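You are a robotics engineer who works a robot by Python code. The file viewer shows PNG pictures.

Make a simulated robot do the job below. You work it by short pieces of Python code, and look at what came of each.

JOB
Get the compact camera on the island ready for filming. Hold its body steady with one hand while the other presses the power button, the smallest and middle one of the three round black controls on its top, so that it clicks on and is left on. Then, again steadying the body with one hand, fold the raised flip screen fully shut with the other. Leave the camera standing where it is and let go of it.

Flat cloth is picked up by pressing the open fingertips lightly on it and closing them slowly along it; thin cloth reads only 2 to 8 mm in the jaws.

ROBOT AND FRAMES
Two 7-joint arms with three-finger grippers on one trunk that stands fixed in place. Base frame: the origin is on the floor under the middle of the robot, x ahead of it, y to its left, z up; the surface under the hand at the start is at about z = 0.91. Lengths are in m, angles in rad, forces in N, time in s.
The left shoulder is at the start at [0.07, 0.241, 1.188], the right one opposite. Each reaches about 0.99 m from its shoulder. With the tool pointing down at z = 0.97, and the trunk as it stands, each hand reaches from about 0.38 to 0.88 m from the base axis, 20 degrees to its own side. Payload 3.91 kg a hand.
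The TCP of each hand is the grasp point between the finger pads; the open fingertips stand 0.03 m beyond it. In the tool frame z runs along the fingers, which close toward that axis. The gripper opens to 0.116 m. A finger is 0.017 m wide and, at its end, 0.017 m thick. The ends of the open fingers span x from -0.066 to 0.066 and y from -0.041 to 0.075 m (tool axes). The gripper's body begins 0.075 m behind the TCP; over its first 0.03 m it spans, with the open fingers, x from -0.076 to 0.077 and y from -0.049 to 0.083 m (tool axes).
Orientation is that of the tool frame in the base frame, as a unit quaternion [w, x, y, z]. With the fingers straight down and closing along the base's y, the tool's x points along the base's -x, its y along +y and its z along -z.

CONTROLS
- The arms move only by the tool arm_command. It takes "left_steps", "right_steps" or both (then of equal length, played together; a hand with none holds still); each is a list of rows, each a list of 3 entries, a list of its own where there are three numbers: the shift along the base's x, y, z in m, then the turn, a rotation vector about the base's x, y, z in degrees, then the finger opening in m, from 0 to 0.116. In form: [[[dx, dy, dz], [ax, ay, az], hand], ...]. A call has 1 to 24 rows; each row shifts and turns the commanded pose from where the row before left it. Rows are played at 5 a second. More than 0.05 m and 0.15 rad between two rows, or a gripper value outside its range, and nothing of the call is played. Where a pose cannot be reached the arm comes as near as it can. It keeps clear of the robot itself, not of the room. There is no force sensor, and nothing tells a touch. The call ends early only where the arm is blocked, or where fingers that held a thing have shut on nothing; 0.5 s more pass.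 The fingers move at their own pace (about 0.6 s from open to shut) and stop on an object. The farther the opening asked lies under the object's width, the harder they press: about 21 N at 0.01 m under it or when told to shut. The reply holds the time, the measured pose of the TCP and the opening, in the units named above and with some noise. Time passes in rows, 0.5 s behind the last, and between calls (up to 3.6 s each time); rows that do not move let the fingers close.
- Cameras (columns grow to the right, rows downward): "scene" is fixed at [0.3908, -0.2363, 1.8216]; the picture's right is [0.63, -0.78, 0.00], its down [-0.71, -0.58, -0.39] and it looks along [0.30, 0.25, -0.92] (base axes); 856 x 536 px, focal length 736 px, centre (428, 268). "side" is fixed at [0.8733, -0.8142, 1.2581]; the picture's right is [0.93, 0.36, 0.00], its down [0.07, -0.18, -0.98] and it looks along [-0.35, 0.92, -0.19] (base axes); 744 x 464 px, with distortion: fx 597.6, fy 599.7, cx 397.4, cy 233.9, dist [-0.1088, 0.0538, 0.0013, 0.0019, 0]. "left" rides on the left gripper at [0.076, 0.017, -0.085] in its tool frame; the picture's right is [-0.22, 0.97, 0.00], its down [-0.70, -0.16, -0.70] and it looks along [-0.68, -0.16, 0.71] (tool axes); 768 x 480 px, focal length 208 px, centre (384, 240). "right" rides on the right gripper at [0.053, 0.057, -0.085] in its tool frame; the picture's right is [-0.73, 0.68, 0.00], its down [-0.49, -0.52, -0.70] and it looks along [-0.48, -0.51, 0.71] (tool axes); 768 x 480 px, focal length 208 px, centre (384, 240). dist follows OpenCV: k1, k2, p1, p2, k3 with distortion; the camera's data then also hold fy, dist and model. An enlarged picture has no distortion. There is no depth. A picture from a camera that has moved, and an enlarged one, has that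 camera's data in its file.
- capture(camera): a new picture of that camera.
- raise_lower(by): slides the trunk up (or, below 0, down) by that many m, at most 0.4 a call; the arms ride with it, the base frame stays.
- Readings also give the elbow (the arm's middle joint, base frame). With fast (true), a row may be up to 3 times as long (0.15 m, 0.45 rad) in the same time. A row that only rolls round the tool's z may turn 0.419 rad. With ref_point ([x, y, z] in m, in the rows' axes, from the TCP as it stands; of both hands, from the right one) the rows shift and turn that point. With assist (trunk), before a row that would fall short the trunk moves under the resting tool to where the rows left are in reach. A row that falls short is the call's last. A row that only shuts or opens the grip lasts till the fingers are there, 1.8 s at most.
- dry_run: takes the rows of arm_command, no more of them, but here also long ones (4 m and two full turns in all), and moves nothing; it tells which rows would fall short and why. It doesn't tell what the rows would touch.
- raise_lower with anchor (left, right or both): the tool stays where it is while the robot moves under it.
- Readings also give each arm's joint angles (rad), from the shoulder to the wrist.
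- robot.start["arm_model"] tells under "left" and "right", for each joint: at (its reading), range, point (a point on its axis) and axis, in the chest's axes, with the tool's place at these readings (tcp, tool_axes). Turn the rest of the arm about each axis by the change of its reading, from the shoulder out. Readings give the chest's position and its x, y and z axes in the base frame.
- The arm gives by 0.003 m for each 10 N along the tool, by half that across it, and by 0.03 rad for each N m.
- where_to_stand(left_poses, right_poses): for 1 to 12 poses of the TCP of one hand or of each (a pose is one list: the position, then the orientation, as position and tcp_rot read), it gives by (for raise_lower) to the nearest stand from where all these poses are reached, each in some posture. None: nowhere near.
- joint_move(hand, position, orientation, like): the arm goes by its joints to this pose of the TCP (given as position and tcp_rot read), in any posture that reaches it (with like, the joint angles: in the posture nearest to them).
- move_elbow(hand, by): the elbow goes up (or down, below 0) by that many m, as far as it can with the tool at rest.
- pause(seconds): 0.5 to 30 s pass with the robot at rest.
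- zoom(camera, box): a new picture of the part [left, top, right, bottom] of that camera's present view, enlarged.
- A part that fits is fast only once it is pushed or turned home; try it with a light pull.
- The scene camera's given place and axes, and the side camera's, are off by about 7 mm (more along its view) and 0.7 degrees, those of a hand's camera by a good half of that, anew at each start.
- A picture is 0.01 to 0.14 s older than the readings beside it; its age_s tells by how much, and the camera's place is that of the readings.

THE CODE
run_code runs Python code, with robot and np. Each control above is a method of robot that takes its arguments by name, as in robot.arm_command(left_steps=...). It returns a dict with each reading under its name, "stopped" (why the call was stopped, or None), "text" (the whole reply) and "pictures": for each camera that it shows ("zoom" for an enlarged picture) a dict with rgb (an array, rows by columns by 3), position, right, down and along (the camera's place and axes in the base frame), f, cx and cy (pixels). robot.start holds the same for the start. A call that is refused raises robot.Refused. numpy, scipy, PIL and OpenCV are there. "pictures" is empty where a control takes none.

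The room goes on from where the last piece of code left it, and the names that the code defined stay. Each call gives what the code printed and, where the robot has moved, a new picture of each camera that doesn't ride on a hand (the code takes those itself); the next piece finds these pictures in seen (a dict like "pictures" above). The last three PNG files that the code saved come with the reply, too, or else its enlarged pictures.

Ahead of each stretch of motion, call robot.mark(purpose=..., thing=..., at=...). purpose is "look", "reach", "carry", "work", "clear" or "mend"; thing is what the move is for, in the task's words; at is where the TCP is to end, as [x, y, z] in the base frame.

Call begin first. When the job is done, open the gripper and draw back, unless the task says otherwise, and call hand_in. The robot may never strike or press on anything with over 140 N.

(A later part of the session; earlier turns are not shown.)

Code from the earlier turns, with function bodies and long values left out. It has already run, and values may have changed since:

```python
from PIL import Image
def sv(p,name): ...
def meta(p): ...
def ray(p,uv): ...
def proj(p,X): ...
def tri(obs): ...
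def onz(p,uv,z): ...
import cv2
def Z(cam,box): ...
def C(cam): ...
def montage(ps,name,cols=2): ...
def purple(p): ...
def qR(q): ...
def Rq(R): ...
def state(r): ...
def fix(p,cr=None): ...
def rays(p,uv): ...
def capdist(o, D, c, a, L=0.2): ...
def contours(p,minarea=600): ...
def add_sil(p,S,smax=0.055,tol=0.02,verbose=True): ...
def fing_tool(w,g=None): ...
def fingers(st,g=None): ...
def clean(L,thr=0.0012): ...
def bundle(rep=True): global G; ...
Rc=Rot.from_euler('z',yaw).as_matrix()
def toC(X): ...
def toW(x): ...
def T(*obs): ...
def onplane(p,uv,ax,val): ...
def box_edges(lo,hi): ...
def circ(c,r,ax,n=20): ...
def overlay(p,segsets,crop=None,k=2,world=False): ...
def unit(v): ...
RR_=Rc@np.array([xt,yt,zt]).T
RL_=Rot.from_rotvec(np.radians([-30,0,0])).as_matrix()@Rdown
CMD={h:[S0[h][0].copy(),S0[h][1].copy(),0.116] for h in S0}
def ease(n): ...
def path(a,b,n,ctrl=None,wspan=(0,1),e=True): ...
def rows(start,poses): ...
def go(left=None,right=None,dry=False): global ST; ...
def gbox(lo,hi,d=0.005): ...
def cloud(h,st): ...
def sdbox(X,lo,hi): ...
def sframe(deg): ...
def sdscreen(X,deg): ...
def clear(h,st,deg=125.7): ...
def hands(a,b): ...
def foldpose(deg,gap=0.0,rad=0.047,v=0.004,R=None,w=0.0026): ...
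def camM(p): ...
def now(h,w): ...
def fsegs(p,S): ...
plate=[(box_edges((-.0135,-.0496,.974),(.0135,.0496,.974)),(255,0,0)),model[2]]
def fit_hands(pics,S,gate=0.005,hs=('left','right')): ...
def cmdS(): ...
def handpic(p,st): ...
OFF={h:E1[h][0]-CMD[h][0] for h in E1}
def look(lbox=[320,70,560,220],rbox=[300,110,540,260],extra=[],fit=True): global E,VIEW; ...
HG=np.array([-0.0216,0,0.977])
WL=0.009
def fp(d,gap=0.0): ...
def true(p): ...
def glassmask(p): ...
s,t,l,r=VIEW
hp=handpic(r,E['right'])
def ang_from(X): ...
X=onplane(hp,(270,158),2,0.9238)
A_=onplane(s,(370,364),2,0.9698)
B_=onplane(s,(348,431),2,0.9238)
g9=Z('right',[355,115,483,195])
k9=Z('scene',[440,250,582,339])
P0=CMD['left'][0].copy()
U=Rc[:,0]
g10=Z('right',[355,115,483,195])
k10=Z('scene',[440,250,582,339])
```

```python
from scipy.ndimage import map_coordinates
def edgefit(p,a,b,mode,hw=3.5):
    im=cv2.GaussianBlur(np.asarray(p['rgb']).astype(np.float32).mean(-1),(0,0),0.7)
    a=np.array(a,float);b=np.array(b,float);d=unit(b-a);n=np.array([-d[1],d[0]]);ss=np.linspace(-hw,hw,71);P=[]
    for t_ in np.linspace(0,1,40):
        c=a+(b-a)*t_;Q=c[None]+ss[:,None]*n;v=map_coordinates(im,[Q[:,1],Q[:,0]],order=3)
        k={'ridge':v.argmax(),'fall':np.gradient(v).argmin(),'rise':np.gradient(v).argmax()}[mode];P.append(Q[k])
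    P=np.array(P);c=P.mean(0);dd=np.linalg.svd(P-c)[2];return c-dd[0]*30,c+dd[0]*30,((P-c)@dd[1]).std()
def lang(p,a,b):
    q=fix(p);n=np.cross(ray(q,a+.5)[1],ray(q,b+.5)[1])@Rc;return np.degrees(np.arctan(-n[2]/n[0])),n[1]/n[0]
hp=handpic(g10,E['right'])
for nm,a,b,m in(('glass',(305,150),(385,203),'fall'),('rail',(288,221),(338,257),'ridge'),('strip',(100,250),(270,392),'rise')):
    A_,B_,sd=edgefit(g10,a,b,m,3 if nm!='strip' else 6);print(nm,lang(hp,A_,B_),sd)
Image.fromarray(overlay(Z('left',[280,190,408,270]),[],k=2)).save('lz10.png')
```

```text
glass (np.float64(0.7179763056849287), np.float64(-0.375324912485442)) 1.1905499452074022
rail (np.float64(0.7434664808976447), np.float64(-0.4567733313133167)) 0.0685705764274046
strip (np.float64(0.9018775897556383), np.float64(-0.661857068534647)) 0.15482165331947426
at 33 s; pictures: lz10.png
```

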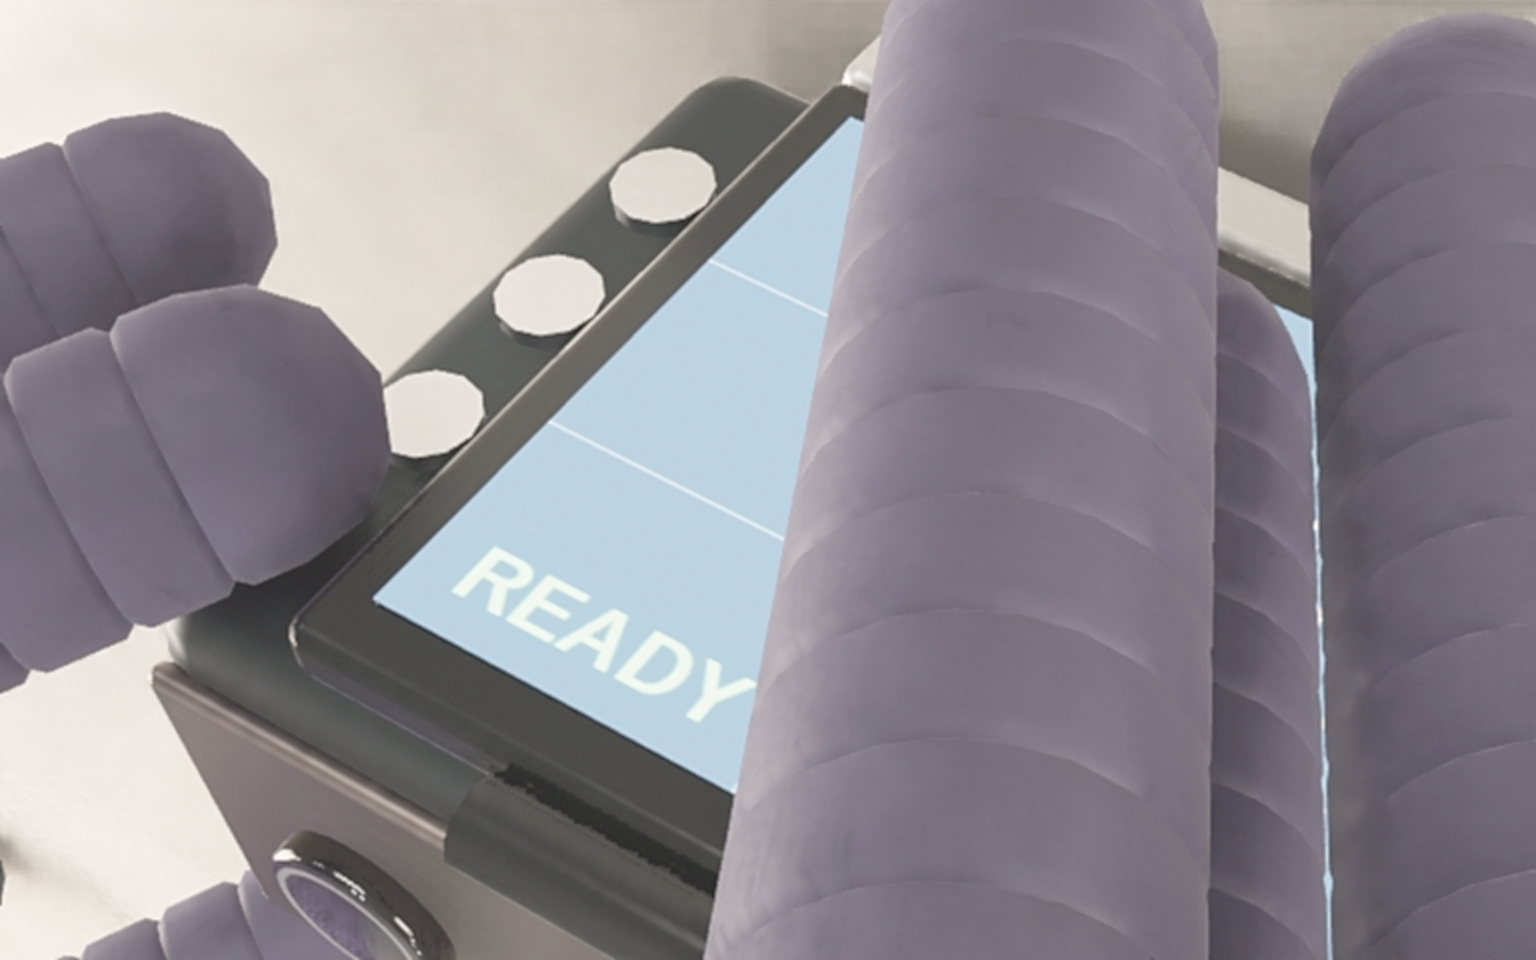

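```python
def blue(p):
    q=dict(p);im=np.asarray(p['rgb']).astype(np.float32);q['rgb']=np.repeat((im[...,2]-im[...,0])[...,None],3,-1);return q
def shut_angle(p):
    hp=handpic(p,E['right']);A_,B_,sd=edgefit(blue(p),(305,150),(385,203),'fall',5);C_,D_,sd2=edgefit(p,(288,221),(338,257),'ridge',3)
    a=lang(hp,A_,B_)[0]-lang(hp,C_,D_)[0];print('screen vs rail deg',a,sd,sd2);return a
assert abs(shut_angle(g10))<1.0
P0=CMD['left'][0].copy();Lend=[P0+np.array([-0.035,0.11,0.15]),RL_,0.116]
pl=path(CMD['left'],Lend,11,ctrl=P0-U*0.05+[0,0,0.02],wspan=(0.45,1))
cl=np.array([np.minimum(*clear('left',[p[0]+OFF['left'],p[1],max(p[2],WL)],0).values()) for p in pl]);print(cl,[hands(p,E['right']) for p in pl])
assert cl[1:].min()>2
robot.mark(purpose='clear',thing='flip screen',at=[float(x) for x in Lend[0]])
go(left=pl)
g11=Z('right',[355,115,483,195]);shut_angle(g11)
look(lbox=[260,100,560,290],rbox=[320,90,560,240],fit=False)
```

```text
screen vs rail deg 0.08880466472722348 0.20594520463243796 0.0685705764274046
[[  7.6   1.5  10.   47.6]
 [ 13.8   7.7  13.4  51.7]
 [ 22.5  16.4  20.   57.4]
 [ 32.4  26.3  31.   64.4]
 [ 42.5  36.3  46.9  74.7]
 [ 49.8  43.   63.3  86.1]
 [ 61.9  55.7  79.9 101.7]
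 [ 81.6  76.8  98.1 122.9]
 [103.6 100.1 115.1 143.8]
 [121.  118.2 127.5 159.7]
 [127.8 125.3 132.3 166. ]] [np.float64(37.4), np.float64(38.0), np.float64(41.2), np.float64(48.9), np.float64(62.8), np.float64(77.5), np.float64(98.5), np.float64(117.4), np.float64(129.5), np.float64(141.2), np.float64(146.2)]
clock: 35.8
left_position: [0.6593, 0.0443, 1.1062]
left_tcp_rot: [0.0, -0.003, 0.966, -0.26]
left_width: 0.1156
left_joint angles: [2.398, 0.321, 0.581, 1.501, 0.183, -1.1, 0.595]
left_elbow: [0.3299, 0.3415, 1.4298]
right_position: [0.7161, -0.1629, 0.9724]
right_tcp_rot: [0.135, -0.344, 0.902, 0.222]
right_width: 0.0485
right_joint angles: [1.581, 0.775, 1.515, 1.41, 1.585, 1.356, 2.571]
right_elbow: [0.3558, -0.4738, 1.1863]
left joints allow a turn about the tool's z of: [4.712, -2.793]
trunk travel left (down, up): [-0.725, 0.115]
chest position: [0.0065, -0.0006, 1.1871]
chest axes: [[1.0, 0.0, -0.0049], [0.0, 1.0, 0.0007], [0.0049, -0.0007, 1.0]]
left err mm [-1.6106  0.8051  1.5294] deg [-0.1285  0.0889  0.3319]
right err mm [-2.4823 -0.1553  1.7011] deg [-0.2649 -0.2296 -0.1267]
screen vs rail deg 0.05145472518194261 0.07390120662466367 0.08812537636140329
at 36 s; pictures: scene, side, p11.png
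```

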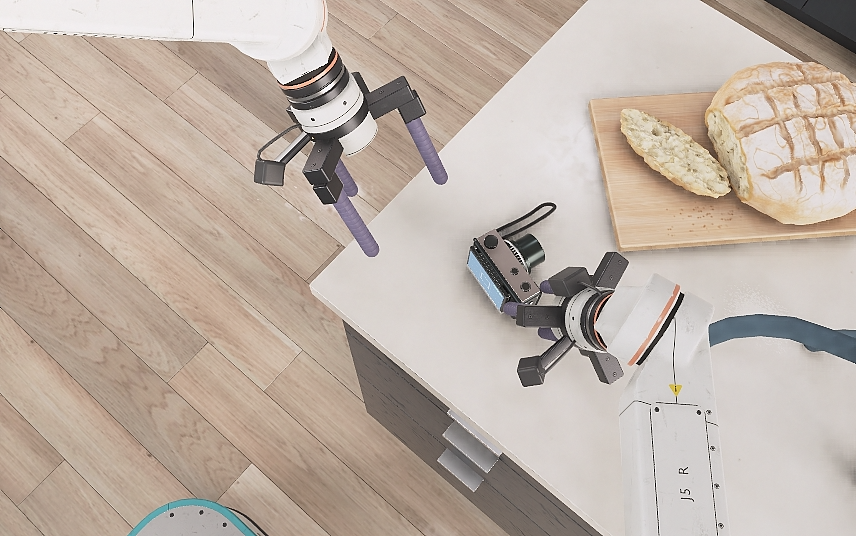

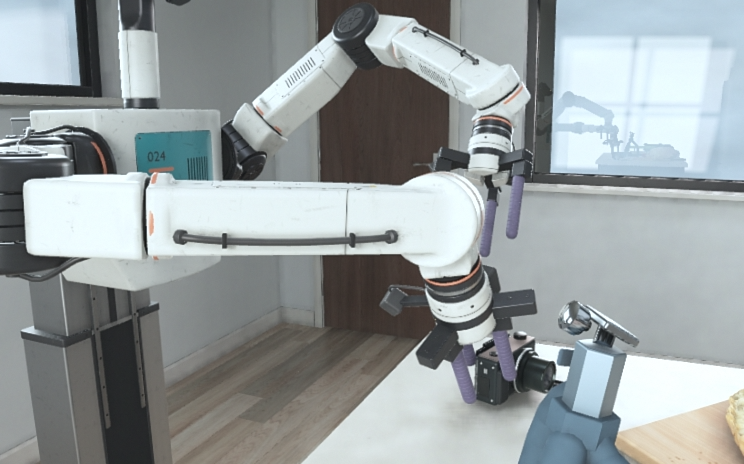

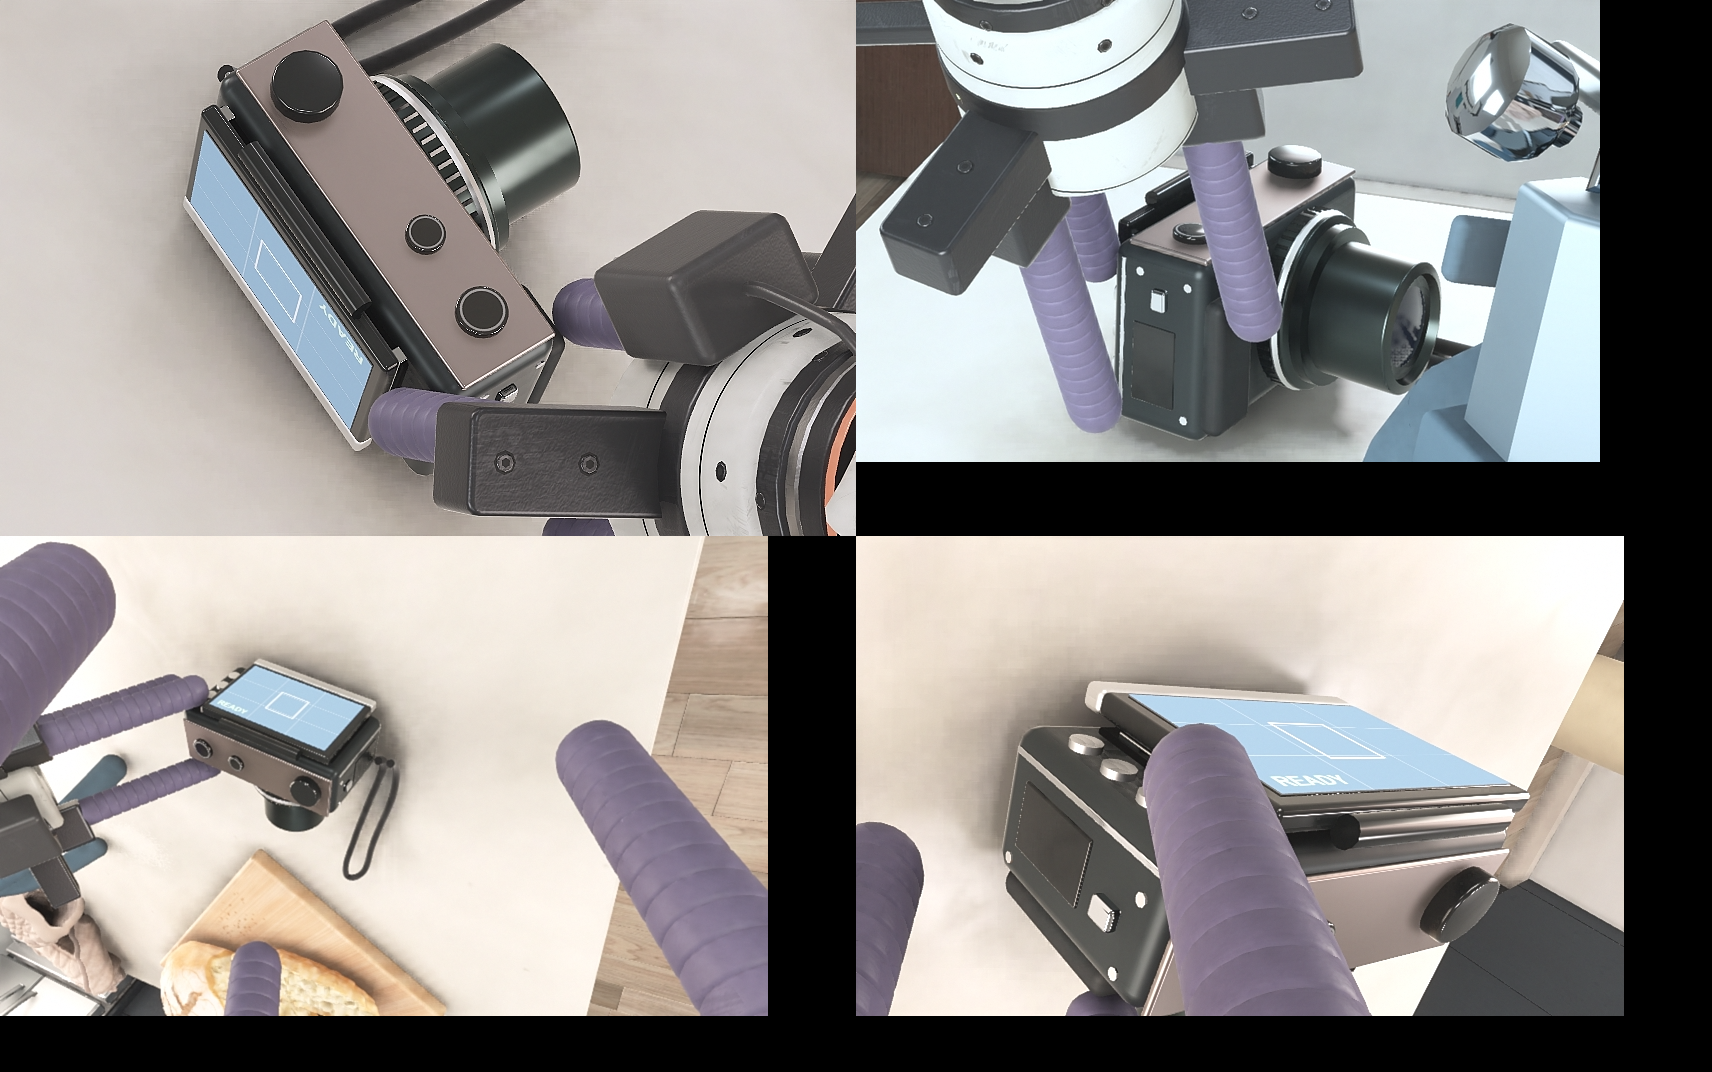

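```python
P0=CMD['right'][0].copy();HG=np.array([-0.0230,0,0.977])
Rend=[P0+np.array([-0.05,-0.10,0.14]),RR_,0.116]
pr=[[P0,RR_,0.061]]+path([P0,RR_,0.061],Rend,10,ctrl=P0-RR_[:,2]*0.08,wspan=(0.15,0.9))
cl=np.array([np.minimum(*clear('right',[p[0]+OFF['right'],p[1],p[2]],0).values()) for p in pr]);print(cl)
assert cl.min()>1
robot.mark(purpose='clear',thing='camera body',at=[float(x) for x in Rend[0]])
go(right=pr)
look(lbox=[300,120,460,230],rbox=[330,120,490,220],fit=False)
s,t,l,r=VIEW;montage([overlay(s,plate,k=1),overlay(t,plate,k=1)],'fin.png')
```

```text
[[  4.2   1.6  13.8  88.9]
 [  4.2   3.4  17.7  92.2]
 [  5.6   9.4  28.2 101.8]
 [ 20.1  24.8  42.5 116.6]
 [ 41.6  47.4  59.  136.1]
 [ 65.4  73.9  76.9 159.3]
 [ 90.4 101.8  95.  184.1]
 [114.2 128.4 111.6 208.2]
 [134.4 151.1 125.4 228.8]
 [148.2 164.9 136.1 243.7]
 [153.4 169.7 140.1 249.3]]
clock: 38.6
left_position: [0.6593, 0.0432, 1.1049]
left_tcp_rot: [0.0, -0.002, 0.966, -0.26]
left_width: 0.1156
left_joint angles: [2.395, 0.319, 0.581, 1.499, 0.183, -1.1, 0.595]
left_elbow: [0.3324, 0.3355, 1.4319]
right_position: [0.6658, -0.2625, 1.1119]
right_tcp_rot: [0.133, -0.343, 0.902, 0.226]
right_width: 0.1154
right_joint angles: [1.796, 0.998, 1.55, 1.506, 1.58, 1.679, 2.423]
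right_elbow: [0.2935, -0.5325, 1.2377]
right joints allow a turn about the tool's z of: [0.524, -5.411]
trunk travel left (down, up): [-0.725, 0.115]
chest position: [0.0046, -0.0006, 1.1885]
chest axes: [[1.0, 0.0, -0.0043], [0.0, 1.0, 0.001], [0.0043, -0.001, 1.0]]
left err mm [-1.6106 -0.2949  0.2294] deg [-0.1285  0.0593  0.2213]
right err mm [-2.7823  0.2447  1.2011] deg [ 0.0849  0.1607 -0.1171]
at 39 s; pictures: scene, side, p12.png, fin.png
```

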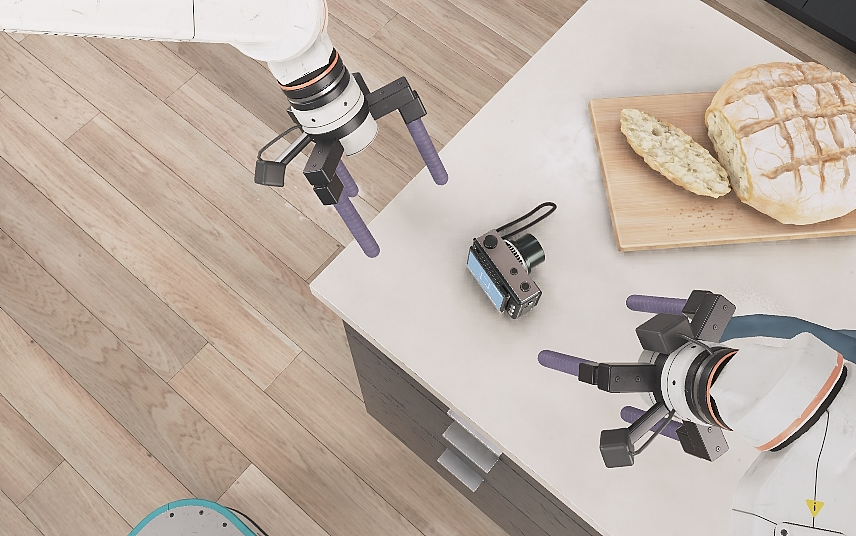

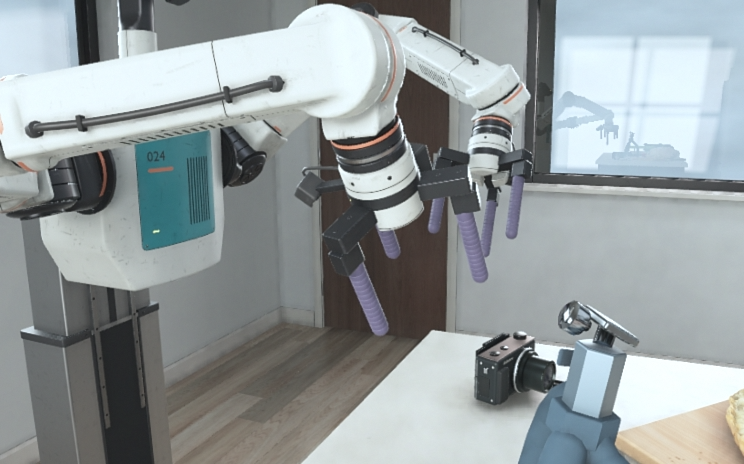

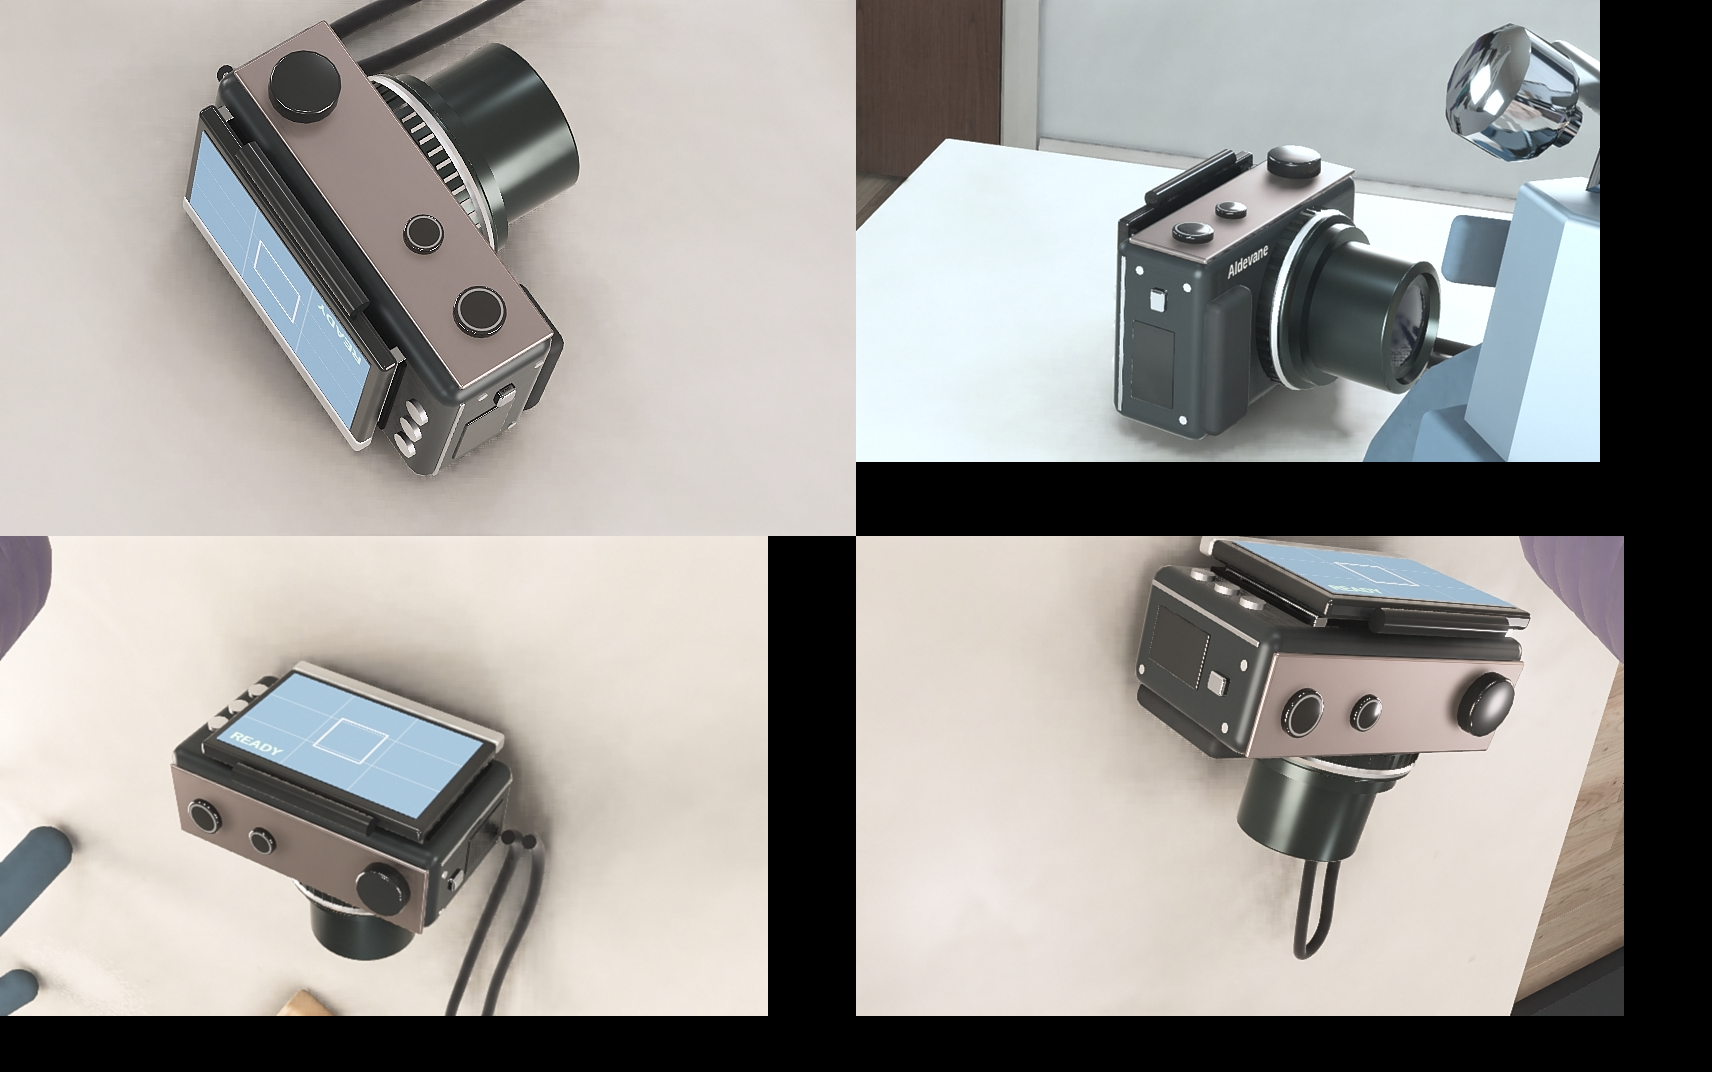

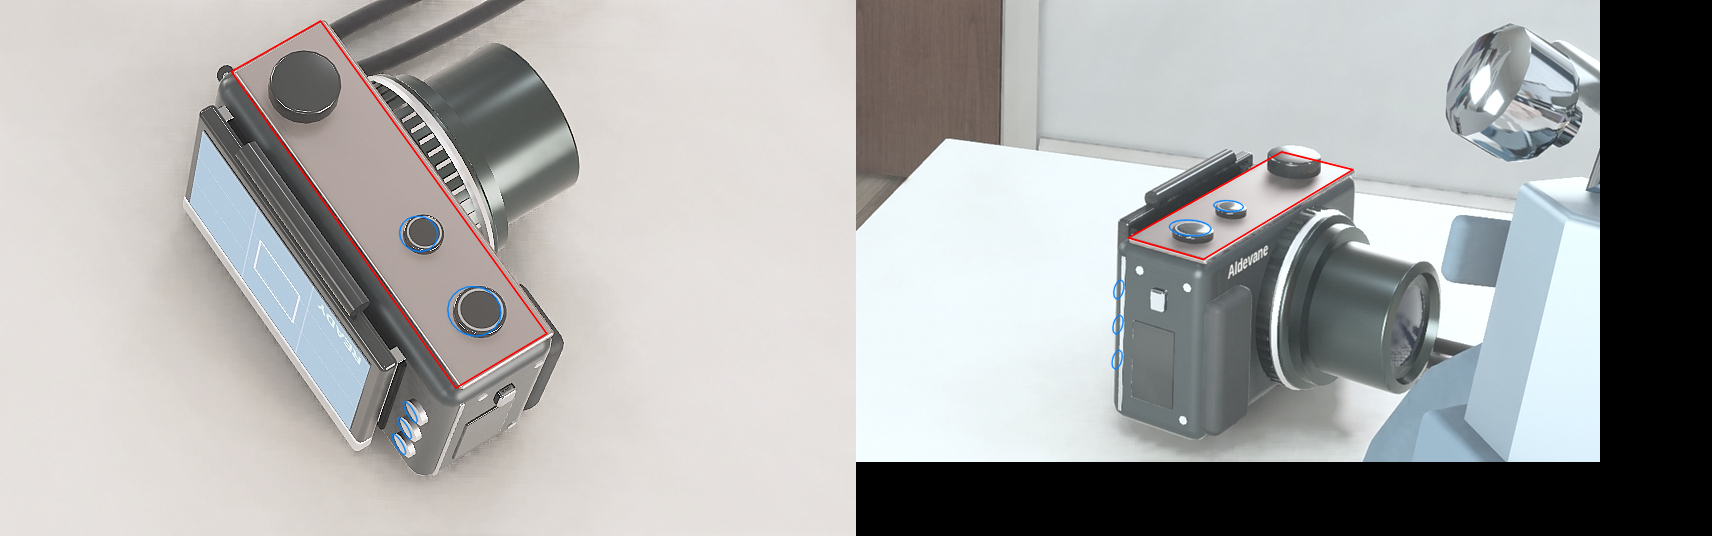

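Request:
hand_in()

```text
Handed in.
```

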